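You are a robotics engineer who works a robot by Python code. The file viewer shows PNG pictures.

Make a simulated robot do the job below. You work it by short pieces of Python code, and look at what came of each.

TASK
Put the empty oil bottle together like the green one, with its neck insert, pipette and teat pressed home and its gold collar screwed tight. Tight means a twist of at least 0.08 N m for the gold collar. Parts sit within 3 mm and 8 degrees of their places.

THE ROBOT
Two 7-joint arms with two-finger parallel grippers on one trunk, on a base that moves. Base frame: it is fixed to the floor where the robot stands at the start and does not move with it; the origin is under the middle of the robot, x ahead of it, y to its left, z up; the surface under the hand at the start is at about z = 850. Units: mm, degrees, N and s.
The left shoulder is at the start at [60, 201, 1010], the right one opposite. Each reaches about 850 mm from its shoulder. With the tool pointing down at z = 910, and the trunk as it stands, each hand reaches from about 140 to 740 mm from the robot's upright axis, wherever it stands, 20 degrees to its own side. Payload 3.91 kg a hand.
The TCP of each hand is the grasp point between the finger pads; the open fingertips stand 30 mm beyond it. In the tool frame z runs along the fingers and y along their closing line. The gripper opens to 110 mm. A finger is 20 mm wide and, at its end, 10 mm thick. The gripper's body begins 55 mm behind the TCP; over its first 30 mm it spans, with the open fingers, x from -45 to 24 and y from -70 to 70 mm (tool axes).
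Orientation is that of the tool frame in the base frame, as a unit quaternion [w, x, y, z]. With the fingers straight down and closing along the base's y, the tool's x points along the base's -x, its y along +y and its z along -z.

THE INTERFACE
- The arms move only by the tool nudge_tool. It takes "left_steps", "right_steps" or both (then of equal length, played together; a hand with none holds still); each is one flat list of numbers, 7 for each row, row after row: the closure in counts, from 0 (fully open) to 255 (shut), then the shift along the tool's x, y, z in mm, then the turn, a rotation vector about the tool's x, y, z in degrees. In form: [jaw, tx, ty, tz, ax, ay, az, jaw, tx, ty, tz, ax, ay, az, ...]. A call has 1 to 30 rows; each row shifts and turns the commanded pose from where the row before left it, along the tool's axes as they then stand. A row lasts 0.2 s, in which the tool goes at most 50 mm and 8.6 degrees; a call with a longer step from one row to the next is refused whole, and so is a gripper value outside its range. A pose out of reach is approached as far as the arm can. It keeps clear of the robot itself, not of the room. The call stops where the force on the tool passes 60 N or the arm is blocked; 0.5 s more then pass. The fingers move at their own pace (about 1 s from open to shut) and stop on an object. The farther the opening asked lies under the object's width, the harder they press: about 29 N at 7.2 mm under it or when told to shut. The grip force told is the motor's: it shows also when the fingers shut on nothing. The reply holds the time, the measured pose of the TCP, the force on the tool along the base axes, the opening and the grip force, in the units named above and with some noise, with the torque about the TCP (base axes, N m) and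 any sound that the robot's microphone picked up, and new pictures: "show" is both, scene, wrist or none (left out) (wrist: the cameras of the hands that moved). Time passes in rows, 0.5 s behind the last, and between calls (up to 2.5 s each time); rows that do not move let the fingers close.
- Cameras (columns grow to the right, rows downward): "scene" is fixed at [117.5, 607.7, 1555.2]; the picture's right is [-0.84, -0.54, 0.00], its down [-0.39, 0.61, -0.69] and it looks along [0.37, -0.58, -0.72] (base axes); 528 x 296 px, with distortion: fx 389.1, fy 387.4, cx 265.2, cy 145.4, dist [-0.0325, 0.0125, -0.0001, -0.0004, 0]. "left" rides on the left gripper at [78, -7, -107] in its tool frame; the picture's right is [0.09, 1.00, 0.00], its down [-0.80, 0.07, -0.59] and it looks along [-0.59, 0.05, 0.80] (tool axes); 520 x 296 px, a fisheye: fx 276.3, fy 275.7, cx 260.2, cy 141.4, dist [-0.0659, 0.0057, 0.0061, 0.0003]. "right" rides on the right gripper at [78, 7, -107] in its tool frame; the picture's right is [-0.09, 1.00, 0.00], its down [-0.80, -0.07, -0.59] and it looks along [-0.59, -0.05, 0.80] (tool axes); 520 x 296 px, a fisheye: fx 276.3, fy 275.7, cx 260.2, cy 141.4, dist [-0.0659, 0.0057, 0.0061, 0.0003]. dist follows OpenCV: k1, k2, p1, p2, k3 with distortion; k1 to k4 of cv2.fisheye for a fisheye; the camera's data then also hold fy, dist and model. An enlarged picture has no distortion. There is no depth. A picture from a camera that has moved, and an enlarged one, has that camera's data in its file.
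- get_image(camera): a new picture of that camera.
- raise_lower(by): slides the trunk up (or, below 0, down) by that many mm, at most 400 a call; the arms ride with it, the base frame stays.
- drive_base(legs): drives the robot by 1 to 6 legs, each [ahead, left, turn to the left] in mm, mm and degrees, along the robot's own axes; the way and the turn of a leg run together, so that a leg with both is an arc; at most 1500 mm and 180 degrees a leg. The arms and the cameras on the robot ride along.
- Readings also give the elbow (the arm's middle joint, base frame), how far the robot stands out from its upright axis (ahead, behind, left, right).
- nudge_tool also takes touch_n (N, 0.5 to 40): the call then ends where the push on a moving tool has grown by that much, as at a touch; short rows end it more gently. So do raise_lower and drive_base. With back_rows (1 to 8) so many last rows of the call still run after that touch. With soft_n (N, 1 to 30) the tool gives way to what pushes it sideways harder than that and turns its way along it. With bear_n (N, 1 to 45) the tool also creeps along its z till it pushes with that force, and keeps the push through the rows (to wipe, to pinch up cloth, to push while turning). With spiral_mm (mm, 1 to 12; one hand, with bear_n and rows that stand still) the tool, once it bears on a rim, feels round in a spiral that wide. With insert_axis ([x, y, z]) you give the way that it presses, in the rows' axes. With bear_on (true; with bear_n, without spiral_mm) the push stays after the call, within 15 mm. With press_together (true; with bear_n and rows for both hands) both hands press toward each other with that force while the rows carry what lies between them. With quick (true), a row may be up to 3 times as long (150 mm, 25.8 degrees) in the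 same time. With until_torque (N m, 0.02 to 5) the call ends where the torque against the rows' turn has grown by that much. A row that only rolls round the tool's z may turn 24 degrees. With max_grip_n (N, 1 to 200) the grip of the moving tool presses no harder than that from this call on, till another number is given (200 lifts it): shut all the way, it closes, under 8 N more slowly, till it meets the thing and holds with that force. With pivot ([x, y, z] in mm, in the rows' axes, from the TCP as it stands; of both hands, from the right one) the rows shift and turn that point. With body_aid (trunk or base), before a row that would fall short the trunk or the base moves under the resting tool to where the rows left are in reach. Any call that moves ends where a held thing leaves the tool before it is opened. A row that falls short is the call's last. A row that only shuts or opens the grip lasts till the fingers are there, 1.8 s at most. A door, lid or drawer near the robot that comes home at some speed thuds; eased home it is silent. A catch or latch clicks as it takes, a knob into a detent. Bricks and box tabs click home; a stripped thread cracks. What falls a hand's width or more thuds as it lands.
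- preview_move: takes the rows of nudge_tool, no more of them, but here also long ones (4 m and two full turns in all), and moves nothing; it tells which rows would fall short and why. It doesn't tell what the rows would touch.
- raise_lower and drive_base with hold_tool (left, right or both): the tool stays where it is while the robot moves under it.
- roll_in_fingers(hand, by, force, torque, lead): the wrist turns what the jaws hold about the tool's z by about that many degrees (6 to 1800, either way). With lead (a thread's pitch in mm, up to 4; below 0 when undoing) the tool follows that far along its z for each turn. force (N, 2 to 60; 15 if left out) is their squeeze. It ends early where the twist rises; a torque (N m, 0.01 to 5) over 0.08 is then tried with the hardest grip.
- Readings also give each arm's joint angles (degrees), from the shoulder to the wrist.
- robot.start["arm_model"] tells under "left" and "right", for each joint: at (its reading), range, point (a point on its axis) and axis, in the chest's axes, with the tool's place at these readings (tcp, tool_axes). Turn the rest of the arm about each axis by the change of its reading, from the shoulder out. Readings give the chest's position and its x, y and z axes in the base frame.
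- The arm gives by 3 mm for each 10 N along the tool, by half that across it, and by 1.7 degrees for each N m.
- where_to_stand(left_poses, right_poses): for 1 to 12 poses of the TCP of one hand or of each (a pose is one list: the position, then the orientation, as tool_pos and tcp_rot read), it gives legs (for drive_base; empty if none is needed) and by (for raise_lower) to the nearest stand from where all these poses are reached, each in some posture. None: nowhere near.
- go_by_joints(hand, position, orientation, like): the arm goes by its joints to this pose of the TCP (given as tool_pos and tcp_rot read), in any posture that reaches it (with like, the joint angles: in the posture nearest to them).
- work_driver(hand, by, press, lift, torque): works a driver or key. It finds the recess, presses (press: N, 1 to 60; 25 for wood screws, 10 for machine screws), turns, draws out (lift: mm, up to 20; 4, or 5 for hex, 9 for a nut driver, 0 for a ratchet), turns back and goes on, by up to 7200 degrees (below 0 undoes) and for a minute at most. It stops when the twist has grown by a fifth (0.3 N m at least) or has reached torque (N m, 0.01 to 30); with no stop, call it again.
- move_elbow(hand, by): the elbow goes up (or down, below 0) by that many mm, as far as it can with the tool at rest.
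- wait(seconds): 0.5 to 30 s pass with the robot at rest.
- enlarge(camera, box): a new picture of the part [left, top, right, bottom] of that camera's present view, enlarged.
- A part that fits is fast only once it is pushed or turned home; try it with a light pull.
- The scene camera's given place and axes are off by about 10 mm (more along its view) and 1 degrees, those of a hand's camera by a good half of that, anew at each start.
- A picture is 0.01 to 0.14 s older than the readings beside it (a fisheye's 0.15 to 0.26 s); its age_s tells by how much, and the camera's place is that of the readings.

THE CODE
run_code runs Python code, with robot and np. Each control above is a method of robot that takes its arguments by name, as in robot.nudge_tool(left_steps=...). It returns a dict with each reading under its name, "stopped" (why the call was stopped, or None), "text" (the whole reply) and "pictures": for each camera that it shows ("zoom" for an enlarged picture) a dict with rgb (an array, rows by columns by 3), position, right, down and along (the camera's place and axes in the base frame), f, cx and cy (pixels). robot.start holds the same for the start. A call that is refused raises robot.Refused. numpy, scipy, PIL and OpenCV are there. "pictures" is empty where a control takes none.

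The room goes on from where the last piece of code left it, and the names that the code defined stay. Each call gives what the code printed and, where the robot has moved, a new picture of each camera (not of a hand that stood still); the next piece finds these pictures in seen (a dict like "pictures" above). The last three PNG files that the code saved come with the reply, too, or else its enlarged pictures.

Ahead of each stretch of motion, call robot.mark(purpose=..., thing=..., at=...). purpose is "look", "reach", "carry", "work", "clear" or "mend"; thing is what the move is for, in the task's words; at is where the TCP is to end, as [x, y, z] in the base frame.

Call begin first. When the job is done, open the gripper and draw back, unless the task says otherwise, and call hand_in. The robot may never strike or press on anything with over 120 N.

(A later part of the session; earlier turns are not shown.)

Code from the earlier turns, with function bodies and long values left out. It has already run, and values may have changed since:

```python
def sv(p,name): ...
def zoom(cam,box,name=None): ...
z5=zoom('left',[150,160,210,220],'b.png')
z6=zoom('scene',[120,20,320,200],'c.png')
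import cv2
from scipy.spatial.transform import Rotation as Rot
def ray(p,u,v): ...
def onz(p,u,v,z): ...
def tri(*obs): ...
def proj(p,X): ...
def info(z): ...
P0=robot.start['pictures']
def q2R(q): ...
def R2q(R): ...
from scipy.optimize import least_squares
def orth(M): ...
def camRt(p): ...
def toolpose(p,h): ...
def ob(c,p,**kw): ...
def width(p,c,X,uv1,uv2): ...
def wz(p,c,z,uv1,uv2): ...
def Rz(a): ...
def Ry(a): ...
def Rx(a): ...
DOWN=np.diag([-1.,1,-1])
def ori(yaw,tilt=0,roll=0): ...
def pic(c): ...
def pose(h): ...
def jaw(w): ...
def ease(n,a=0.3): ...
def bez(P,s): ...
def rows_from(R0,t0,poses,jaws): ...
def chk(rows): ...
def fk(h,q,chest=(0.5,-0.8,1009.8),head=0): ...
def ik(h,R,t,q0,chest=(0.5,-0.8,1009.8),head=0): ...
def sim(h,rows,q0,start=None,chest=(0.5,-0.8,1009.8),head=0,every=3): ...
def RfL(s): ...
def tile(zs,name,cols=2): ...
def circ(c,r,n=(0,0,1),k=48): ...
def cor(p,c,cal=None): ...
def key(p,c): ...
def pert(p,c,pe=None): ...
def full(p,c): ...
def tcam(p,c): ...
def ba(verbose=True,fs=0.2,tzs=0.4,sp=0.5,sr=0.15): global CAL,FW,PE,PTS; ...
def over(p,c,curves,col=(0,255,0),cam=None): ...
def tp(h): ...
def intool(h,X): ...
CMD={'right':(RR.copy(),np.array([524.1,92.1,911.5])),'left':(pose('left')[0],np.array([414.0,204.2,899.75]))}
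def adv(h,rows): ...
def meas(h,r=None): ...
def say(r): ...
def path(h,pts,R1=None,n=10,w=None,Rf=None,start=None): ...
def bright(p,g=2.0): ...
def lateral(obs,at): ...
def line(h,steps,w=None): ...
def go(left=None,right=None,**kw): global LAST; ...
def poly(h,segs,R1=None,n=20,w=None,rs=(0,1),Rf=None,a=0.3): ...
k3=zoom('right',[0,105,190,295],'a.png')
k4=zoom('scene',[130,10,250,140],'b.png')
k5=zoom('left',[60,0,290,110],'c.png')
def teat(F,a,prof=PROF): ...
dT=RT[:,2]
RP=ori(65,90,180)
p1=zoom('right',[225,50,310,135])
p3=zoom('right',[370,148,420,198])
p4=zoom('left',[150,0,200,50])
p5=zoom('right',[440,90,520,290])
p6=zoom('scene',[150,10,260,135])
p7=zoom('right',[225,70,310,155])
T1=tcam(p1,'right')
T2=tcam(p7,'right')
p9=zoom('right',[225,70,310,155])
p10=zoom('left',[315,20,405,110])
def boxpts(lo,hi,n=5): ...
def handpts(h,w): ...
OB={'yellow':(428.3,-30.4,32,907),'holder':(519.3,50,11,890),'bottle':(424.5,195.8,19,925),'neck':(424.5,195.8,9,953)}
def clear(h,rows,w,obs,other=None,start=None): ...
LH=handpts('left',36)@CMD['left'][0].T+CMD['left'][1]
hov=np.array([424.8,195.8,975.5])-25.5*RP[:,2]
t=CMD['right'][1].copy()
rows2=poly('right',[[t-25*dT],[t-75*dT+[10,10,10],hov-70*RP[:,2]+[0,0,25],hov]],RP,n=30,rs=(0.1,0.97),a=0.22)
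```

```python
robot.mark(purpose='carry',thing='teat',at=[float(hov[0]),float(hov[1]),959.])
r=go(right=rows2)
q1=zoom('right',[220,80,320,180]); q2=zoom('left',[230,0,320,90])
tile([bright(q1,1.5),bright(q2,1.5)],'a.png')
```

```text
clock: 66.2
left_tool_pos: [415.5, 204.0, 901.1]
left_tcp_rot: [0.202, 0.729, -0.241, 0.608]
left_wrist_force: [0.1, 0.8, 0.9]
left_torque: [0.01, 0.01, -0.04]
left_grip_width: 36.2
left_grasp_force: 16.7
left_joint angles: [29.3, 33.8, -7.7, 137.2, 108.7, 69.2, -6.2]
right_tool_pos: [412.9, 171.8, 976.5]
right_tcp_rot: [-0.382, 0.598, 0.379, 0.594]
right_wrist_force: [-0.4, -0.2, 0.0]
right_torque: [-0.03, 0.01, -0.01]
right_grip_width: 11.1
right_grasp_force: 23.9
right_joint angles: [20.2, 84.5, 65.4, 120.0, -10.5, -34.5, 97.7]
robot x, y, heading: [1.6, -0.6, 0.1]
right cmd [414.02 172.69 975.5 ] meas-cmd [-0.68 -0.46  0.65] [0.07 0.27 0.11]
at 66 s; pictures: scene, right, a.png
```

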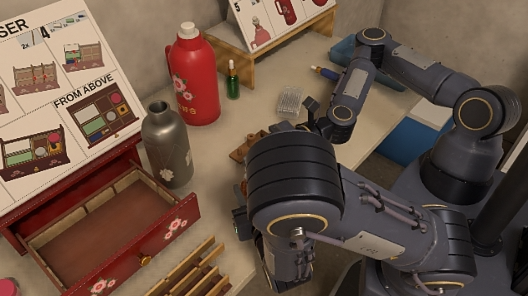

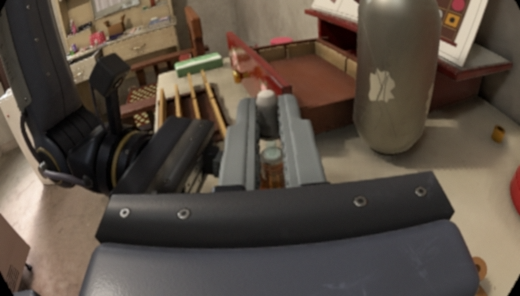

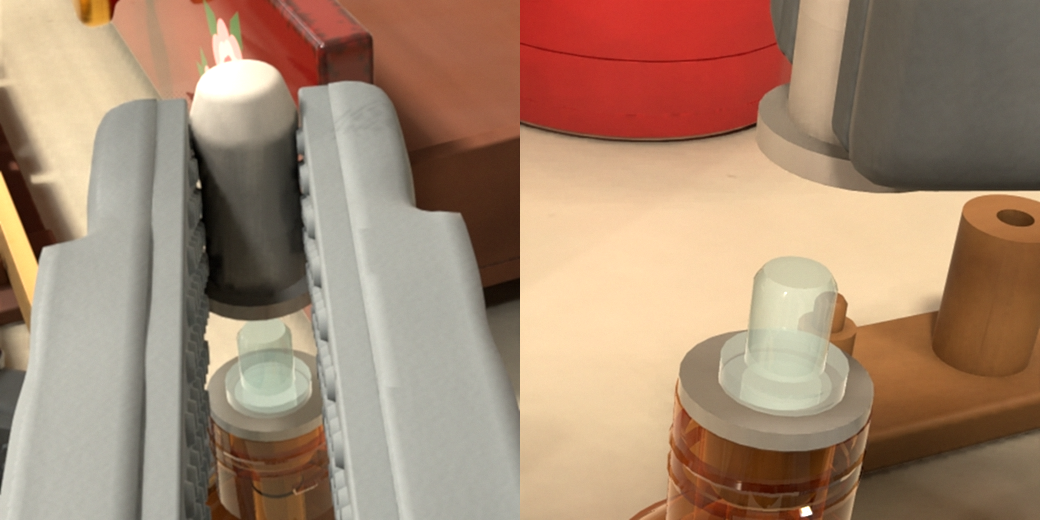

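```python
A=full(q1,'right');B=full(q2,'left')
St,e=tri((A,264,332),(B,274,273)); print('stub',St,e)
# fit the flange's lower rim in the left view, bearing from the right view
rimL=[(237,143),(245,157),(262,169),(290,181),(325,189),(360,192)]
rimR=[(215,307),(235,316),(260,319),(285,314),(305,303)]
def dist_curve(q,cv,pts):
    U=proj(q,cv); return [np.min(np.linalg.norm(U-np.array(p),axis=1)) for p in pts]
def f(x):
    cv=circ(x,8.2,k=600); return np.array(dist_curve(B,cv,rimL)+dist_curve(A,cv,rimR))
s=least_squares(f,[423,192,961.],diff_step=1e-4); Fc=s.x; print(Fc,s.fun, 'off',Fc-St)
print('in tool',intool('right',Fc))
PROF=[(0,8.2),(1.8,8.2),(1.8,5.7),(6,5.7),(10,5.7),(21,6.1),(27.5,3.5)]
cs=teat(Fc,np.array([0,0,1.]),PROF)+[circ(St,2.6)]
tile([over(bright(q1,1.5),'right',cs),over(bright(q2,1.5),'left',cs)],'a.png')
q3=zoom('right',[470,108,520,158],'b.png'); q4=zoom('right',[340,0,520,260],'c.png')
```

```text
stub [424.21 196.22 953.43] [0.88, 0.88]
[421.95 194.47 964.  ] [10.35  2.95  0.86  4.12  6.16  7.8  13.1   6.44  1.05  2.    3.99] off [-2.26 -1.75 10.58]
in tool [-11.82  -1.74  23.21]
at 66 s; pictures: a.png, b.png, c.png
```

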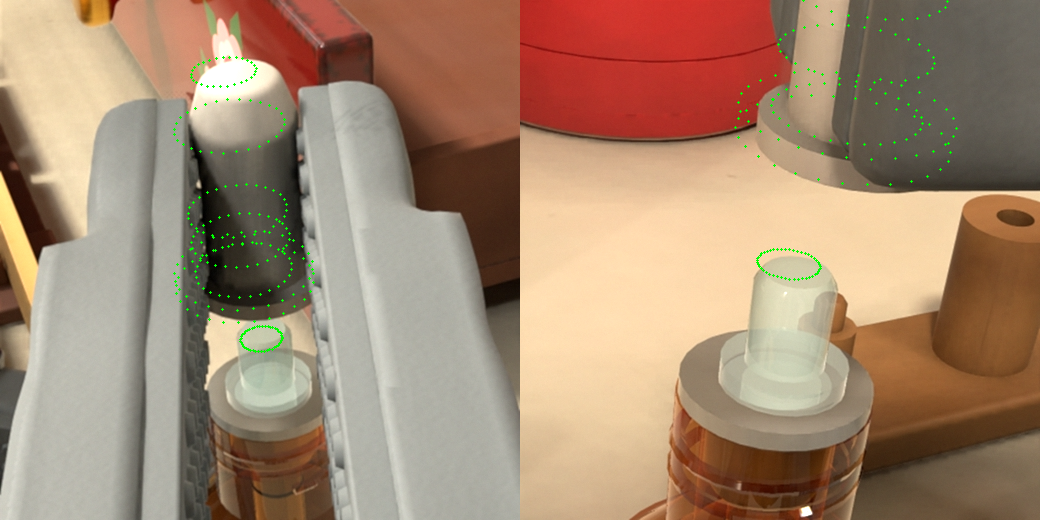

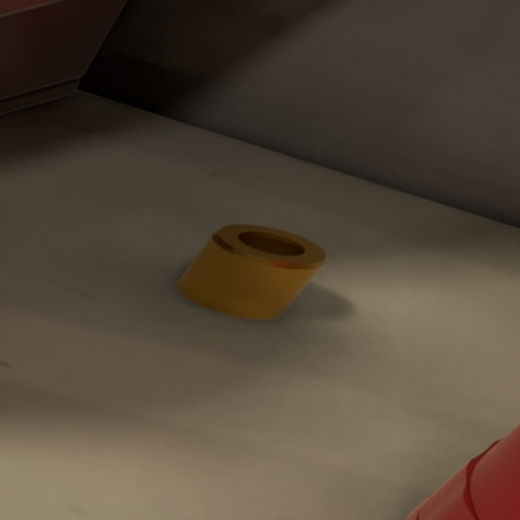

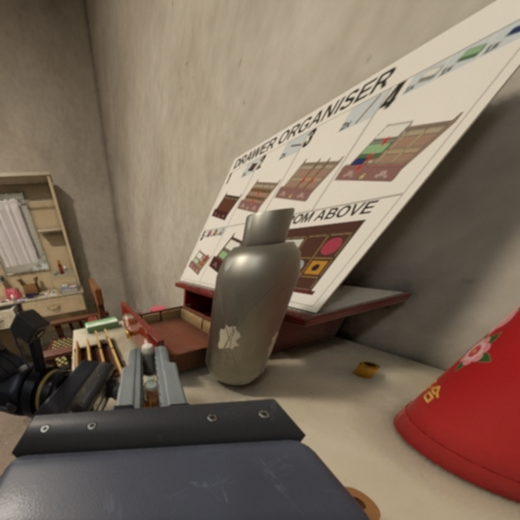

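```python
def anchor(q,uv,X):
    o,d=ray(q,*uv); q=dict(q); v=X-o; q['position']=o+(v-d*(v@d)); return q
A=anchor(full(q1,'right'),(264,332),St);B=anchor(full(q2,'left'),(274,273),St)
def f(x):
    cv=circ(x,8.1,k=1500); return np.array(dist_curve(B,cv,rimL)+dist_curve(A,cv,rimR))
s=least_squares(f,[423,193,962.],diff_step=1e-4); Fc=s.x; print(Fc,s.fun, 'off',Fc-St, 'tool',RP.T@(Fc-St))
PROF=[(0,8.1),(2,8.1),(2,5.7),(6,5.7),(10,5.7),(21,6.1),(27.5,3.5)]
cs=teat(Fc,np.array([0,0,1.]),PROF)+[circ(St,2.6),circ(St-[0,0,8],3.5),circ(St-[0,0,10],5.6)]
tile([over(bright(q1,1.5),'right',cs,cam=A),over(bright(q2,1.5),'left',cs,cam=B)],'a.png')
```

```text
[422.49 193.37 963.91] [4.17 0.47 0.75 1.69 1.77 1.7  6.18 2.2  0.59 0.82 0.58] off [-1.72 -2.86 10.48] tool [10.48 -0.35 -3.31]
at 66 s; pictures: a.png
```

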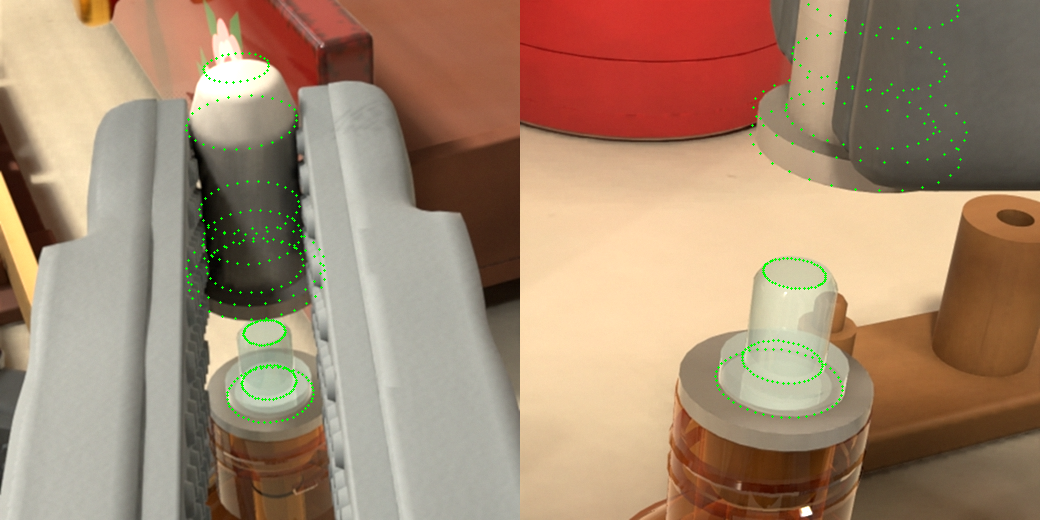

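```python
r=go(right=[255,-2.5,0.2,2.0,0,0,0, 255,-4,0.1,1.4,0,0,0, 255,-2.5,0,0,0,0,0])
q5=zoom('right',[220,80,320,180]); q6=zoom('left',[230,0,320,90])
tile([bright(q5,1.5),bright(q6,1.5)],'a.png')
```

```text
clock: 67.2
left_tool_pos: [415.5, 204.1, 901.0]
left_tcp_rot: [0.202, 0.73, -0.241, 0.608]
left_wrist_force: [0.3, 0.1, 0.4]
left_torque: [0.04, -0.01, -0.01]
left_grip_width: 36.2
left_grasp_force: 16.8
left_joint angles: [29.3, 33.8, -7.7, 137.2, 108.7, 69.2, -6.2]
right_tool_pos: [414.4, 175.0, 967.3]
right_tcp_rot: [-0.382, 0.597, 0.38, 0.594]
right_wrist_force: [0.0, -0.7, 1.5]
right_torque: [0.05, -0.02, 0.02]
right_grip_width: 11.1
right_grasp_force: 24.1
right_joint angles: [20.3, 86.4, 64.7, 119.0, -12.2, -34.2, 97.3]
robot x, y, heading: [1.6, -0.6, 0.1]
right cmd [415.73 175.64 966.5 ] meas-cmd [-1.3  -0.61 -0.28] [0.02 0.24 0.18]
at 67 s; pictures: scene, right, a.png
```

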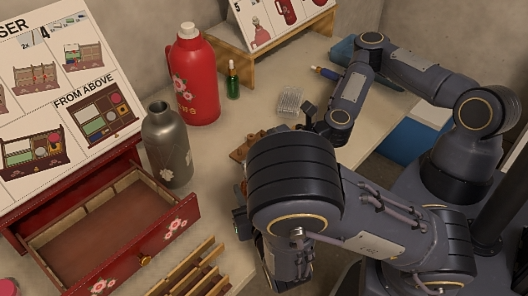

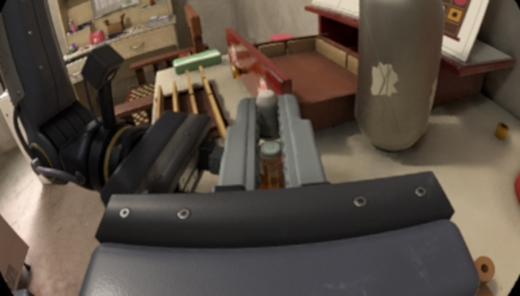

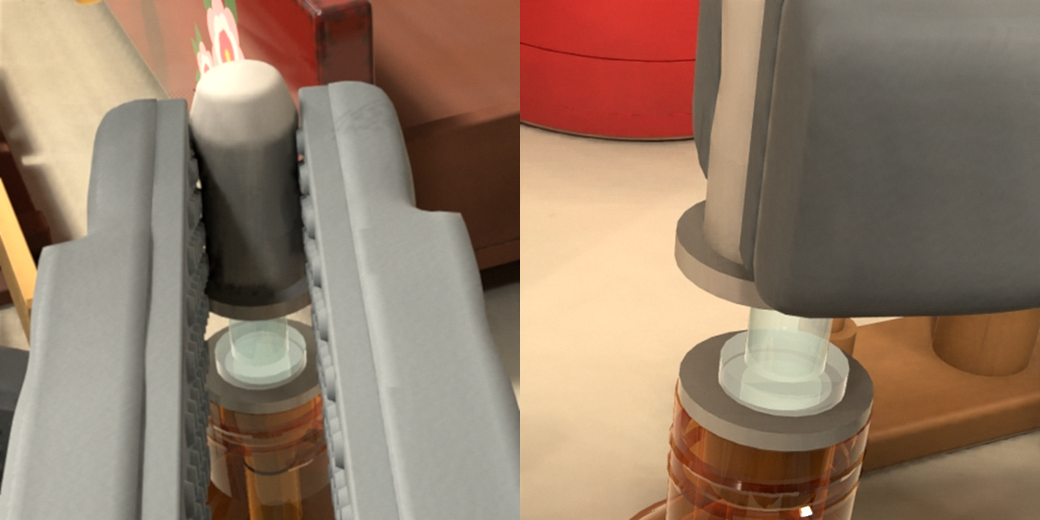

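```python
B=anchor(full(q6,'left'),(274,273),St)
A=anchor(full(q5,'right'),(261,358),St-[0,0,9.2])
Fp=Fc+RP@np.array([-9,0.3,3.4])
rimL=[(155,254),(162,272),(178,286),(200,298),(228,306)]
def f(x):
    cv=circ(x,8.1,k=1500); return np.array(dist_curve(B,cv,rimL)+dist_curve(A,cv,rimR[1:]))
s=least_squares(f,Fp,diff_step=1e-4); Fd=s.x; print(Fd,s.fun, 'tool',RP.T@(Fd-St))
cs=teat(Fp,np.array([0,0,1.]),PROF)+[circ(St,2.6),circ(St-[0,0,10],5.6)]
cs2=teat(Fd,np.array([0,0,1.]),PROF)+[circ(St,2.6),circ(St-[0,0,10],5.6)]
tile([over(bright(q5,1.5),'right',cs,cam=A),over(bright(q6,1.5),'left',cs,cam=B),over(bright(q5,1.5),'right',cs2,cam=A),over(bright(q6,1.5),'left',cs2,cam=B)],'a.png')
```

```text
[424.86 198.08 954.62] [1.28 0.36 0.13 1.04 0.72 3.69 0.19 0.92 0.63] tool [ 1.19 -0.19  1.96]
at 67 s; pictures: a.png
```

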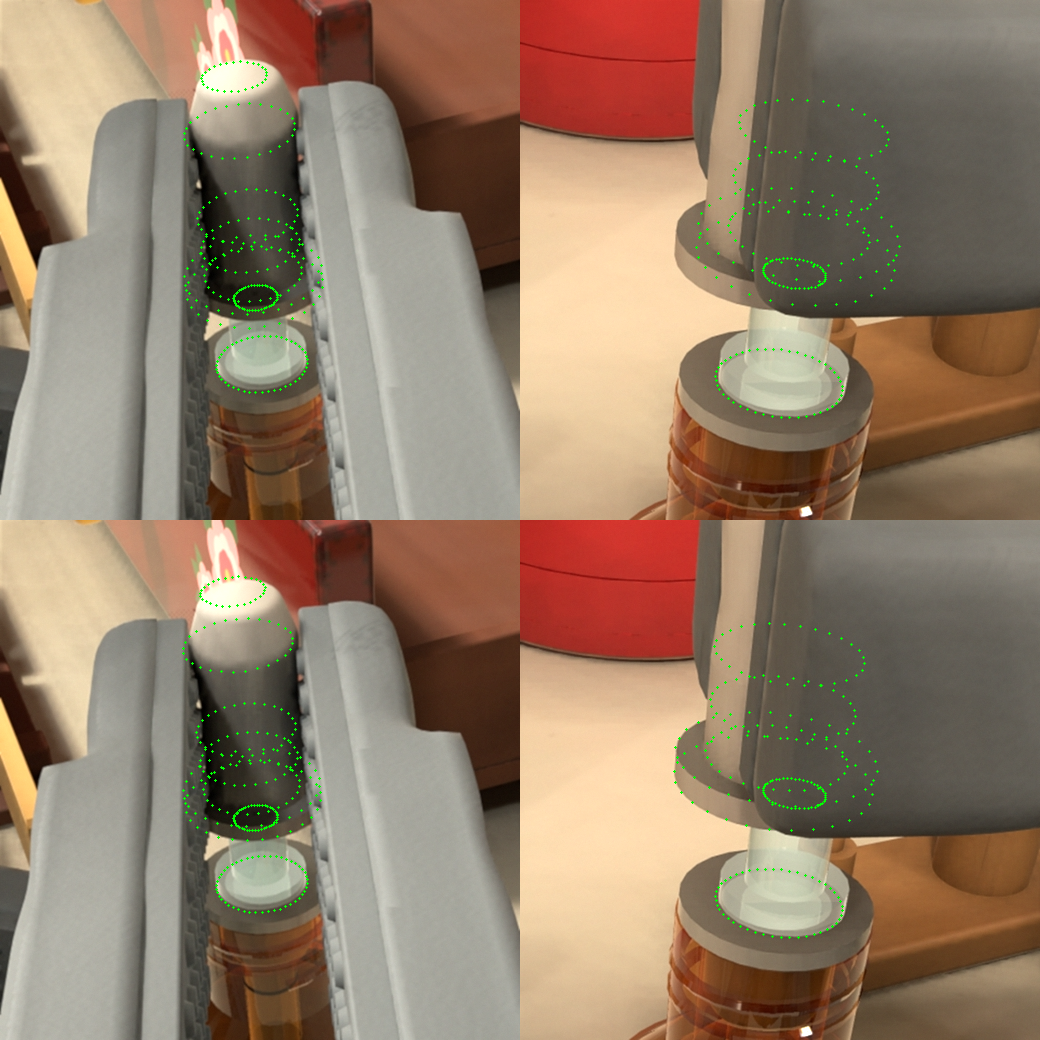

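```python
q7=zoom('right',[220,80,320,180]); q8=zoom('left',[230,0,320,90])
print(q2['age_s'],q6['age_s'],q8['age_s'],np.abs(q8['rgb'].astype(float)-q6['rgb']).mean(),np.abs(q7['rgb'].astype(float)-q5['rgb']).mean(), q5['position'],q7['position'])
tile([bright(q7,1.5),bright(q8,1.5)],'a.png')
```

```text
0.249 0.229 0.229 2.537585059171598 5.943947238658777 [ 376.1   75.  1043.2] [ 376.1   75.  1043.2]
at 67 s; pictures: a.png
```

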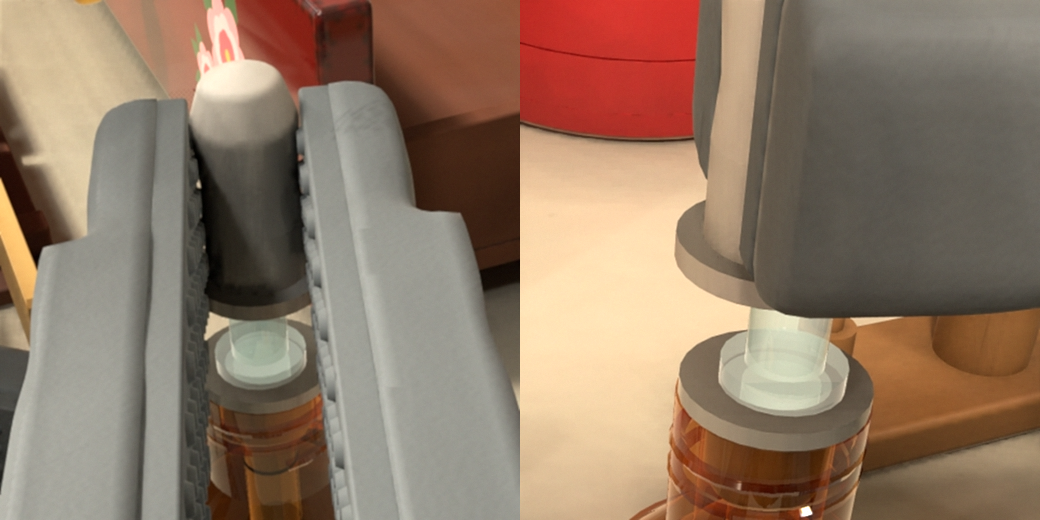

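```python
r=go(right=[255,0,0.15,-1.8,0,0,0, 255,0,0,0,0,0,0])
q7=zoom('right',[220,80,320,180]); q8=zoom('left',[230,0,320,90])
B=anchor(full(q8,'left'),(274,273),St)
cs=teat(St+[0,0,1],np.array([0,0,1.]),PROF)
tile([bright(q7,1.5),over(bright(q8,1.5),'left',cs,cam=B)],'a.png')
```

```text
clock: 67.7
left_tool_pos: [415.5, 203.9, 901.0]
left_tcp_rot: [0.202, 0.729, -0.241, 0.608]
left_wrist_force: [-0.6, 0.0, -1.2]
left_torque: [-0.01, 0.01, 0.01]
left_grip_width: 36.2
left_grasp_force: 17.3
left_joint angles: [29.3, 33.8, -7.7, 137.2, 108.7, 69.1, -6.3]
right_tool_pos: [414.4, 174.2, 965.8]
right_tcp_rot: [-0.382, 0.597, 0.38, 0.595]
right_wrist_force: [0.1, 1.1, 2.2]
right_torque: [0.02, -0.01, -0.04]
right_grip_width: 11.1
right_grasp_force: 24.3
right_joint angles: [20.6, 86.4, 64.7, 119.3, -12.3, -34.1, 97.3]
robot x, y, heading: [1.6, -0.6, 0.1]
right cmd [415.11 173.95 966.5 ] meas-cmd [-0.16  0.61 -0.7 ] [0.06 0.14 0.15]
at 68 s; pictures: scene, right, a.png
```

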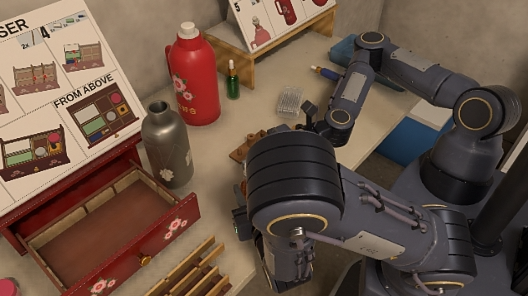

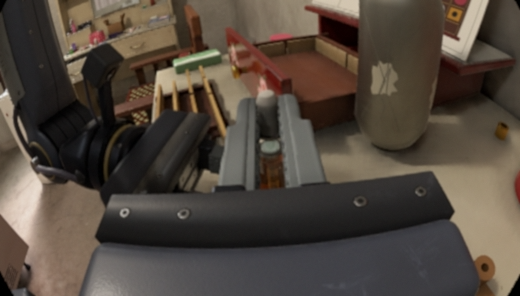

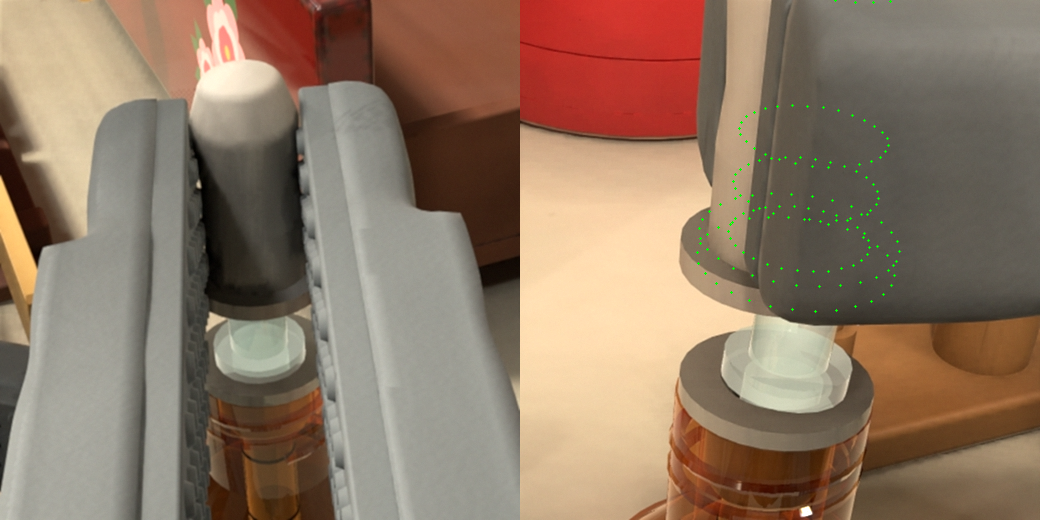

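```python
r=go(right=[255,1.6,0,0,0,0,0]+[255,0,0,0,0,0,0]*3)
q7=zoom('right',[220,80,320,180]); q8=zoom('left',[230,0,320,90])
B=anchor(full(q8,'left'),(274,273),St)
cs=teat(St+[0,0,2],np.array([0,0,1.]),PROF)
tile([bright(q7,1.5),over(bright(q8,1.5),'left',cs,cam=B)],'a.png')
```

```text
clock: 68.7
left_tool_pos: [415.5, 204.0, 901.1]
left_tcp_rot: [0.203, 0.728, -0.241, 0.609]
left_wrist_force: [0.8, -0.3, 0.0]
left_mean force: [-0.22, -0.02, 0.04]
left_torque: [-0.01, 0.01, 0.01]
left_grip_width: 36.2
left_grasp_force: 16.6
left_joint angles: [29.3, 33.8, -7.7, 137.2, 108.7, 69.2, -6.2]
right_tool_pos: [413.7, 172.3, 967.9]
right_tcp_rot: [-0.382, 0.597, 0.38, 0.594]
right_wrist_force: [0.4, -0.3, 1.0]
right_mean force: [-0.16, -0.15, 0.04]
right_torque: [0.01, -0.02, 0.03]
right_grip_width: 11.1
right_grasp_force: 24.4
right_joint angles: [20.6, 86.1, 64.8, 119.5, -11.9, -34.3, 97.3]
robot x, y, heading: [1.6, -0.6, 0.1]
right cmd [415.11 173.95 968.1 ] meas-cmd [-1.1  -1.07 -0.94] [-0.    0.19  0.2 ]
at 69 s; pictures: scene, right, a.png
```

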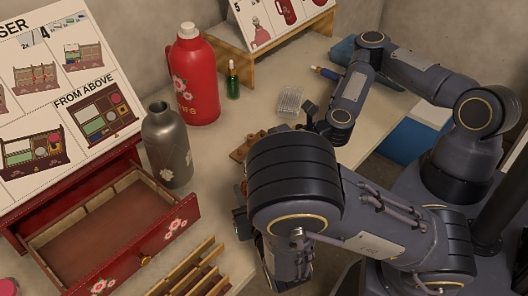

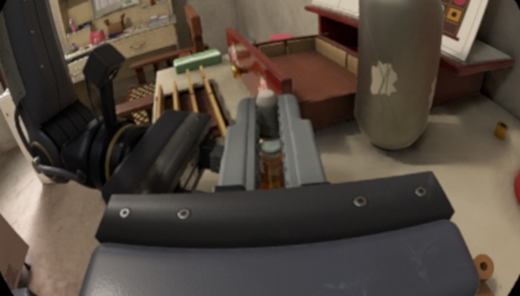

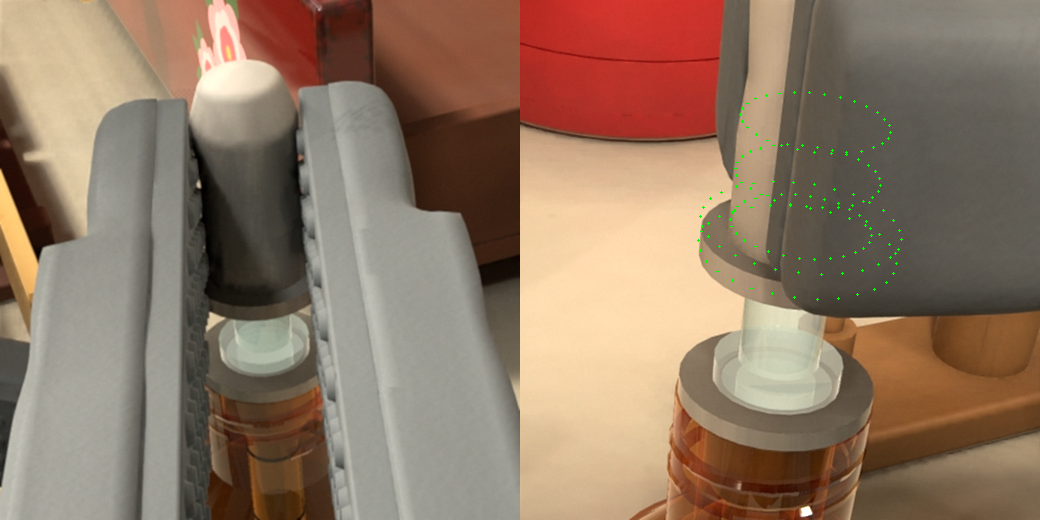

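```python
robot.mark(purpose='work',thing='teat',at=[415.2,174.3,957.])
r=go(right=[255,-0.8,0.05,0.4,0,0,0]+[255,-1.5,0,0,0,0,0]*9+[255,0,0,0,0,0,0]*2,touch_n=5)
q7=zoom('right',[220,80,320,180]); q8=zoom('left',[230,0,320,90])
tile([bright(q7,1.5),bright(q8,1.5)],'a.png')
```

```text
clock: 71.1
left_tool_pos: [415.6, 204.0, 901.0]
left_tcp_rot: [0.203, 0.728, -0.24, 0.609]
left_wrist_force: [-1.7, -0.5, -0.4]
left_torque: [0.0, 0.02, -0.01]
left_grip_width: 36.2
left_grasp_force: 17.1
left_joint angles: [29.3, 33.8, -7.7, 137.2, 108.7, 69.2, -6.2]
right_tool_pos: [414.1, 174.4, 958.7]
right_tcp_rot: [-0.382, 0.598, 0.38, 0.594]
right_wrist_force: [0.5, -1.1, 1.2]
right_torque: [0.01, -0.03, -0.02]
right_grip_width: 11.1
right_grasp_force: 23.8
right_joint angles: [21.1, 87.7, 64.1, 119.1, -13.4, -34.0, 96.9]
robot x, y, heading: [1.6, -0.6, 0.1]
heard: snap
stopped in row 9 (right hand): the force on the tool changed by as much as was asked; the commanded pose now lies on the row's line, as far along as the tool got
right cmd reset; was [415.32 174.29 953.8 ]
right cmd [414.74 174.47 958.3 ] meas-cmd [0. 0. 0.] [0.04 0.34 0.19]
at 71 s; pictures: scene, right, a.png
```

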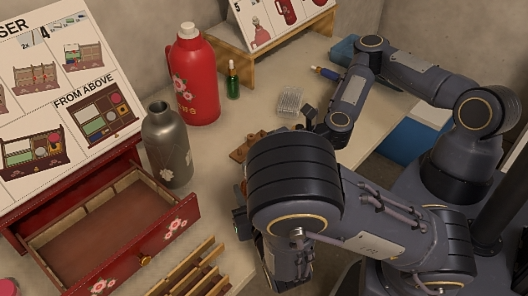

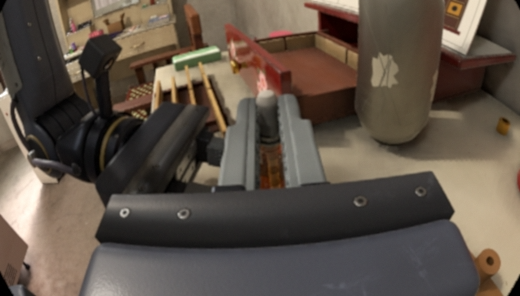

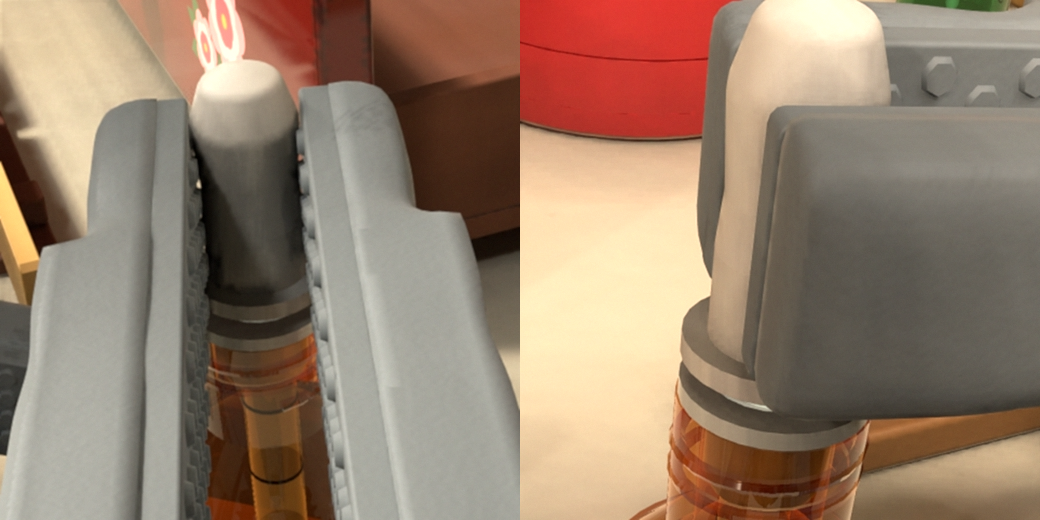

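```python
r=go(right=[255,-1.4,0,0,0,0,0]*2+[255,0,0,0,0,0,0]*2)
u1=zoom('left',[225,30,325,130])
r=go(right=[255,2.6,0,0,0,0,0]*2+[255,0,0,0,0,0,0]*3)
u2=zoom('left',[225,30,325,130])
tile([bright(u1,1.8),bright(u2,1.8)],'a.png')
```

```text
clock: 72.0
left_tool_pos: [415.4, 204.1, 900.9]
left_tcp_rot: [0.202, 0.728, -0.241, 0.609]
left_wrist_force: [-0.3, 0.7, 0.1]
left_mean force: [0.35, 1.17, -0.24]
left_torque: [0.03, -0.03, 0.01]
left_grip_width: 36.2
left_grasp_force: 16.9
left_joint angles: [29.3, 33.9, -7.7, 137.2, 108.7, 69.2, -6.3]
right_tool_pos: [413.8, 174.4, 958.4]
right_tcp_rot: [-0.382, 0.594, 0.378, 0.598]
right_wrist_force: [-0.1, -0.7, 6.6]
right_mean force: [0.01, -0.19, 6.8]
right_torque: [0.13, -0.04, 0.01]
right_grip_width: 11.1
right_grasp_force: 24.2
right_joint angles: [21.4, 88.4, 64.2, 119.0, -14.3, -33.9, 96.8]
robot x, y, heading: [1.6, -0.6, 0.1]
right cmd [414.74 174.47 955.5 ] meas-cmd [-0.64 -0.16  2.87] [ 0.43 -0.13  0.11]
clock: 73.1
left_tool_pos: [415.5, 204.0, 901.2]
left_tcp_rot: [0.203, 0.728, -0.24, 0.609]
left_wrist_force: [-0.3, 0.0, 0.2]
left_mean force: [0.23, -0.03, 0.03]
left_torque: [0.01, -0.01, 0.0]
left_grip_width: 36.2
left_grasp_force: 17.2
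left_joint angles: [29.3, 33.7, -7.7, 137.2, 108.7, 69.2, -6.2]
right_tool_pos: [414.4, 173.4, 960.8]
right_tcp_rot: [-0.381, 0.597, 0.38, 0.595]
right_wrist_force: [-0.7, -0.2, -1.0]
right_mean force: [-0.16, -0.25, 0.14]
right_torque: [-0.03, -0.04, -0.03]
right_grip_width: 11.1
right_grasp_force: 23.7
right_joint angles: [21.0, 87.4, 64.3, 119.1, -12.9, -34.0, 96.9]
robot x, y, heading: [1.6, -0.6, 0.1]
right cmd [414.74 174.47 960.7 ] meas-cmd [-0.21 -0.49 -0.46] [-0.03  0.21  0.11]
at 73 s; pictures: scene, right, a.png
```

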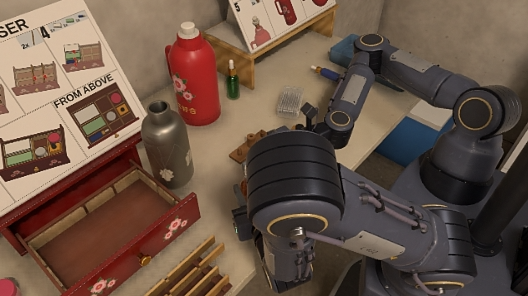

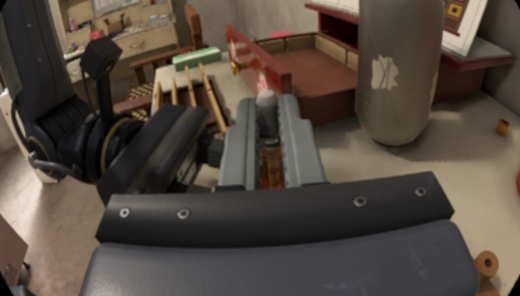

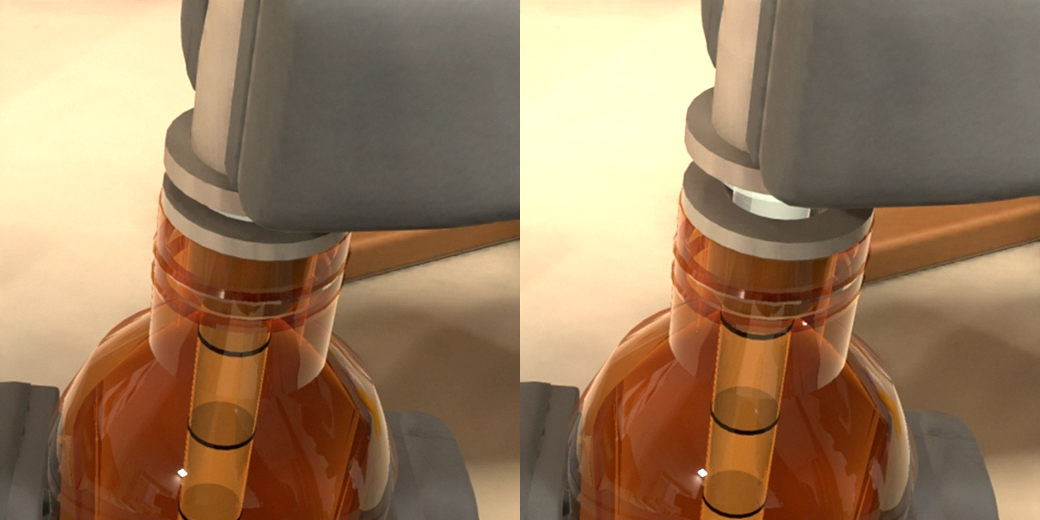

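```python
A=full(q3,'right'); print('collar top',tri((A,271,243),(full(p4,'left'),150,18),(full(z5,'left'),241,290)))
print('collar base',tri((A,233,296),(full(p3,'right'),240,212)))
print('dia',wz(p3,'right',851,(180,217),(298,204)))
Q=full(q4,'right'); S6=full(p6,'scene'); K3=full(k3,'right')
print('flask top',tri((S6,223,36),(K3,145,230)))
print('flask base L/R',onz(S6,301,243,851),onz(full(k5,'left'),383,222,851))
print('vase mouth',tri((S6,155,228),(Q,270,213),(full(P0['right'],'right'),1410/3,686/3)))
print('wall/table back',onz(A,80,90,851),onz(A,519,226,851),onz(S6,178,184,851),onz(S6,108,222,851))
sc=full(P0['scene'],'scene')
print('poster bottom right',tri((Q,317,314),(sc,146,126)))
print('poster top right',tri((full(p5,'right'),281,341),(K3,264,415)))
v1=zoom('scene',[40,0,240,200],'a.png'); v2=zoom('right',[420,0,520,200],'b.png'); v3=zoom('scene',[155,15,225,90],'c.png')
```

```text
collar top (array([783.49, 136.06, 872.25]), [1.13, 1.5, 1.16])
collar base (array([802.48, 138.88, 844.17]), [0.75, 0.75])
dia 22.270026485460555
flask top (array([ 716.63,   16.93, 1114.89]), [1.58, 1.58])
flask base L/R [668.62 -14.15 851.  ] [734.43  71.21 851.  ]
vase mouth (array([ 598.2 ,  239.88, 1075.08]), [3.91, 1.49, 3.9])
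wall/table back [913.81 233.56 851.  ] [897.53 112.47 851.  ] [870.88 -18.59 851.  ] [888.3   85.17 851.  ]
poster bottom right (array([706.68, 205.07, 950.83]), [2.91, 2.91])
poster top right (array([ 847.99,  182.24, 1215.97]), [2.09, 2.09])
at 73 s; pictures: a.png, b.png, c.png
```

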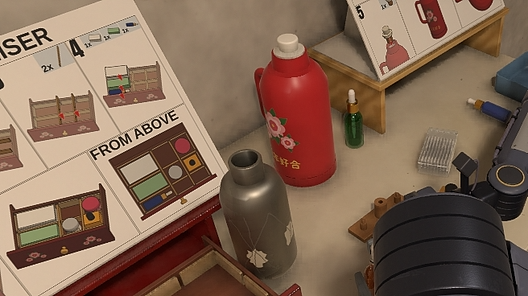

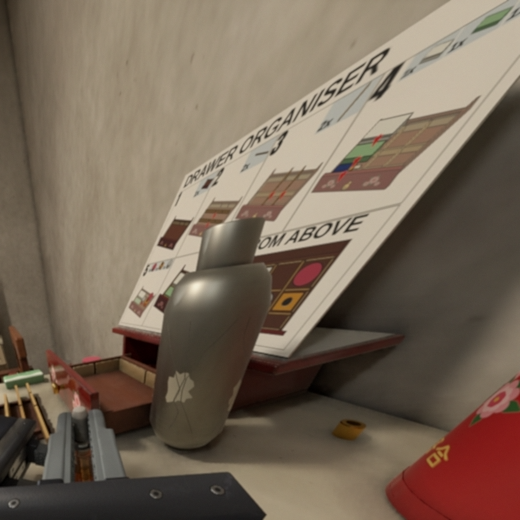

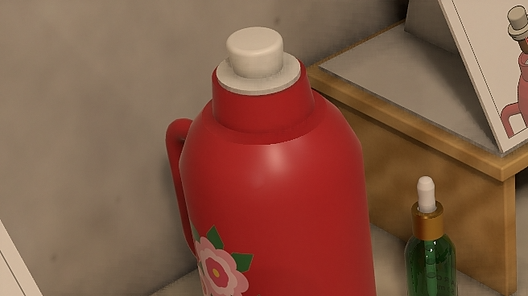

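```python
def wire(lo,hi,n=12):
    C=[]
    for ax in range(3):
        o=[a for a in range(3) if a!=ax]
        for u in (lo[o[0]],hi[o[0]]):
            for v in (lo[o[1]],hi[o[1]]):
                P=np.zeros((n,3)); P[:,ax]=np.linspace(lo[ax],hi[ax],n); P[:,o[0]]=u; P[:,o[1]]=v; C.append(P)
    return np.vstack(C)
w1=zoom('right',[60,150,260,296]); w2=zoom('right',[330,130,520,296])
tile([bright(w1,1.5),bright(w2,1.5)],'a.png')
def big(p,k=2):
    q=dict(p); q['rgb']=cv2.resize(np.asarray(p['rgb']).astype(np.uint8),None,fx=k,fy=k,interpolation=cv2.INTER_CUBIC); q['f']=p['f']*k; q['cx']=(p['cx']+.5)*k-.5; q['cy']=(p['cy']+.5)*k-.5
    if 'fy' in p: q['fy']=p['fy']*k
    return q
HM=[wire([-24,-62,-75],[24,62,-55],25),wire([-45,-58,-118],[30,58,-75],25),circ([0,0,-135],40),circ([0,0,-160],40),wire([62,-14,-135],[104,28,-95],15)]
Rk,tk=ori(35),np.array([424.3,195.8,1068.4])
a=over(bright(big(k4),1.6),'scene',[c@Rk.T+tk for c in HM])
HMl=[c*[1,-1,1] for c in HM]
b=over(bright(big(z6),1.6),'scene',[c@DOWN.T+np.array([392.6,304.3,1174]) for c in HMl])
tile([a],'b.png',1); tile([b],'c.png',1)
```

```text
at 73 s; pictures: a.png, b.png, c.png
```

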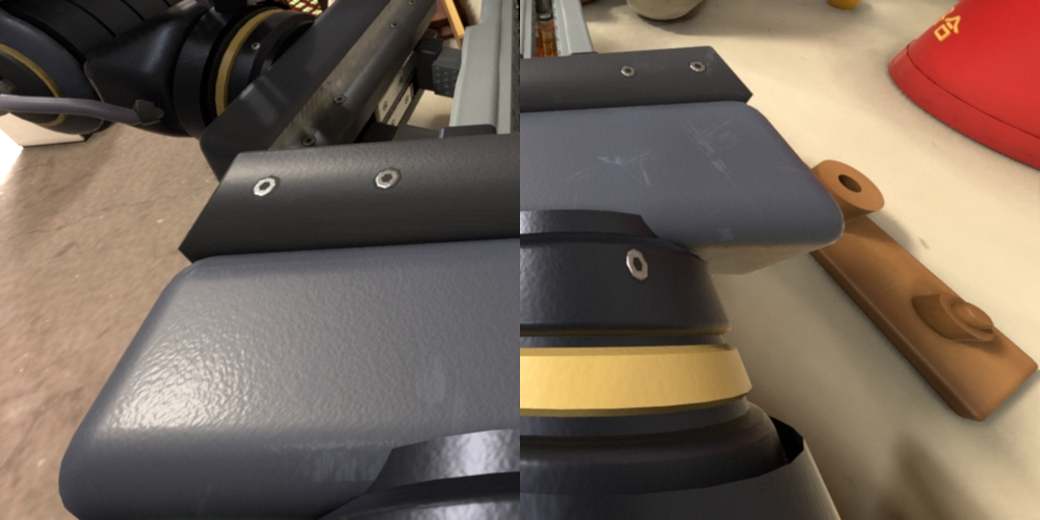

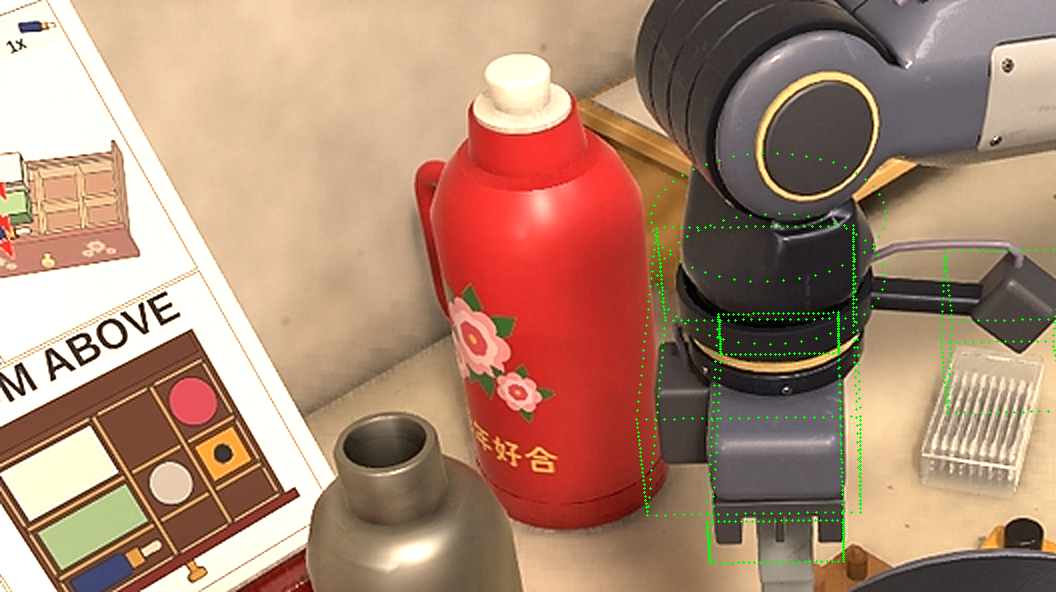

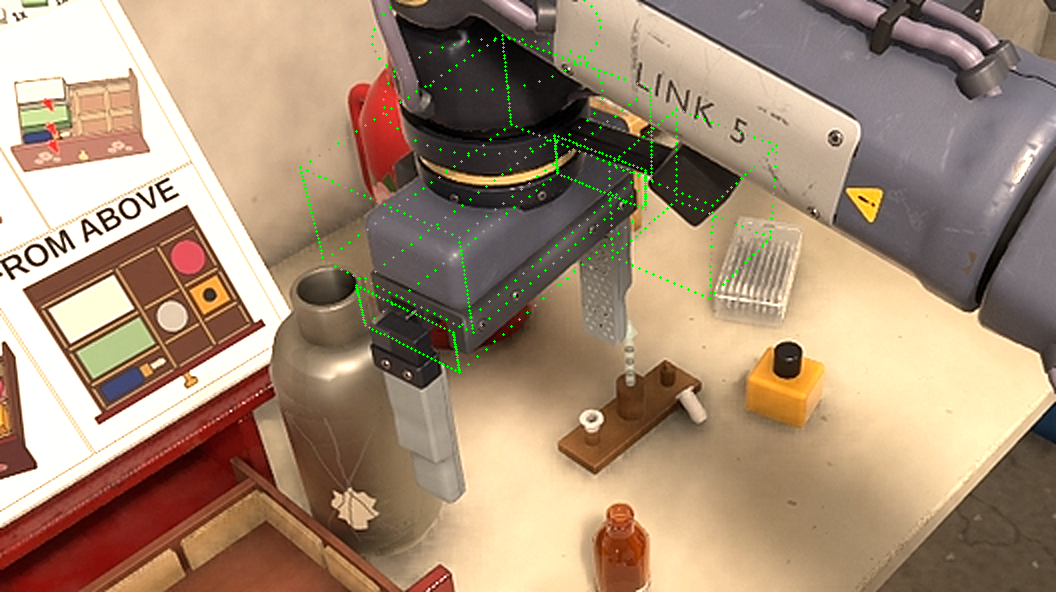

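```python
def onplane(q,u,v,n,d0):
    o,d=ray(q,u,v); n=np.array(n,float); return o+d*(d0-o@n)/(d@n)
for p,uvs in ((w1,[(238,153),(178,250),(62,470)]),(w2,[(190,46),(233,95),(322,215)])):
    print([onplane(tcam(p,'right'),u,v,[1,0,0],24) for u,v in uvs])
V2=full(v2,'right'); V1=full(v1,'scene')
print('plate front corner',tri((V2,275,365),(V1,221,196)),'plate back corner',onz(V2,403,336,945))
print('poster corner',tri((V2,287,357),(V1,222,190)))
FL=np.array([716.5,17]); VA=np.array([600,239])
FPROF=[(851,56),(900,56),(950,56),(1000,56),(1040,55),(1060,44),(1070,30),(1092,28),(1096,26),(1115,16)]
VPROF=[(851,30),(870,42),(950,42),(1020,42),(1045,28),(1050,20),(1074,20)]
PB=np.array([707,205,950.]); PT=np.array([848,184,1216.])
def obst():
    C=[circ([*FL,z],r,k=60) for z,r in FPROF]+[circ([*VA,z],r,k=60) for z,r in VPROF]+[np.linspace(PB,PT,60)]
    C+=[circ([783.5,136,872],11,k=20),circ([783.5,136,851],11,k=20)]
    return C
cs=obst()
tile([over(v2,'right',cs),over(k5,'left',cs),over(k3,'right',cs),over(p5,'right',cs)],'a.png')
tile([over(big(v1),'scene',cs)],'b.png',1)
print('handle',[onz(full(v3,'scene'),175,124,z) for z in (1010,1030,1050)])
```

```text
[array([ 24.  , -53.94, -57.15]), array([ 24.  , -53.61, -75.58]), array([ 24.  , -50.93, -99.78])]
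[array([ 24.  ,  53.21, -57.42]), array([ 24.  ,  53.28, -75.74]), array([  24.  ,   50.76, -100.11])]
plate front corner (array([711.25, 216.9 , 938.85]), [3.57, 3.57]) plate back corner [932.88 174.77 945.  ]
poster corner (array([712.72, 210.46, 948.33]), [5.17, 5.17])
handle [array([ 829.36,   -9.38, 1010.  ]), array([ 803.08,   13.33, 1030.  ]), array([ 776.8 ,   36.04, 1050.  ])]
at 73 s; pictures: a.png, b.png
```

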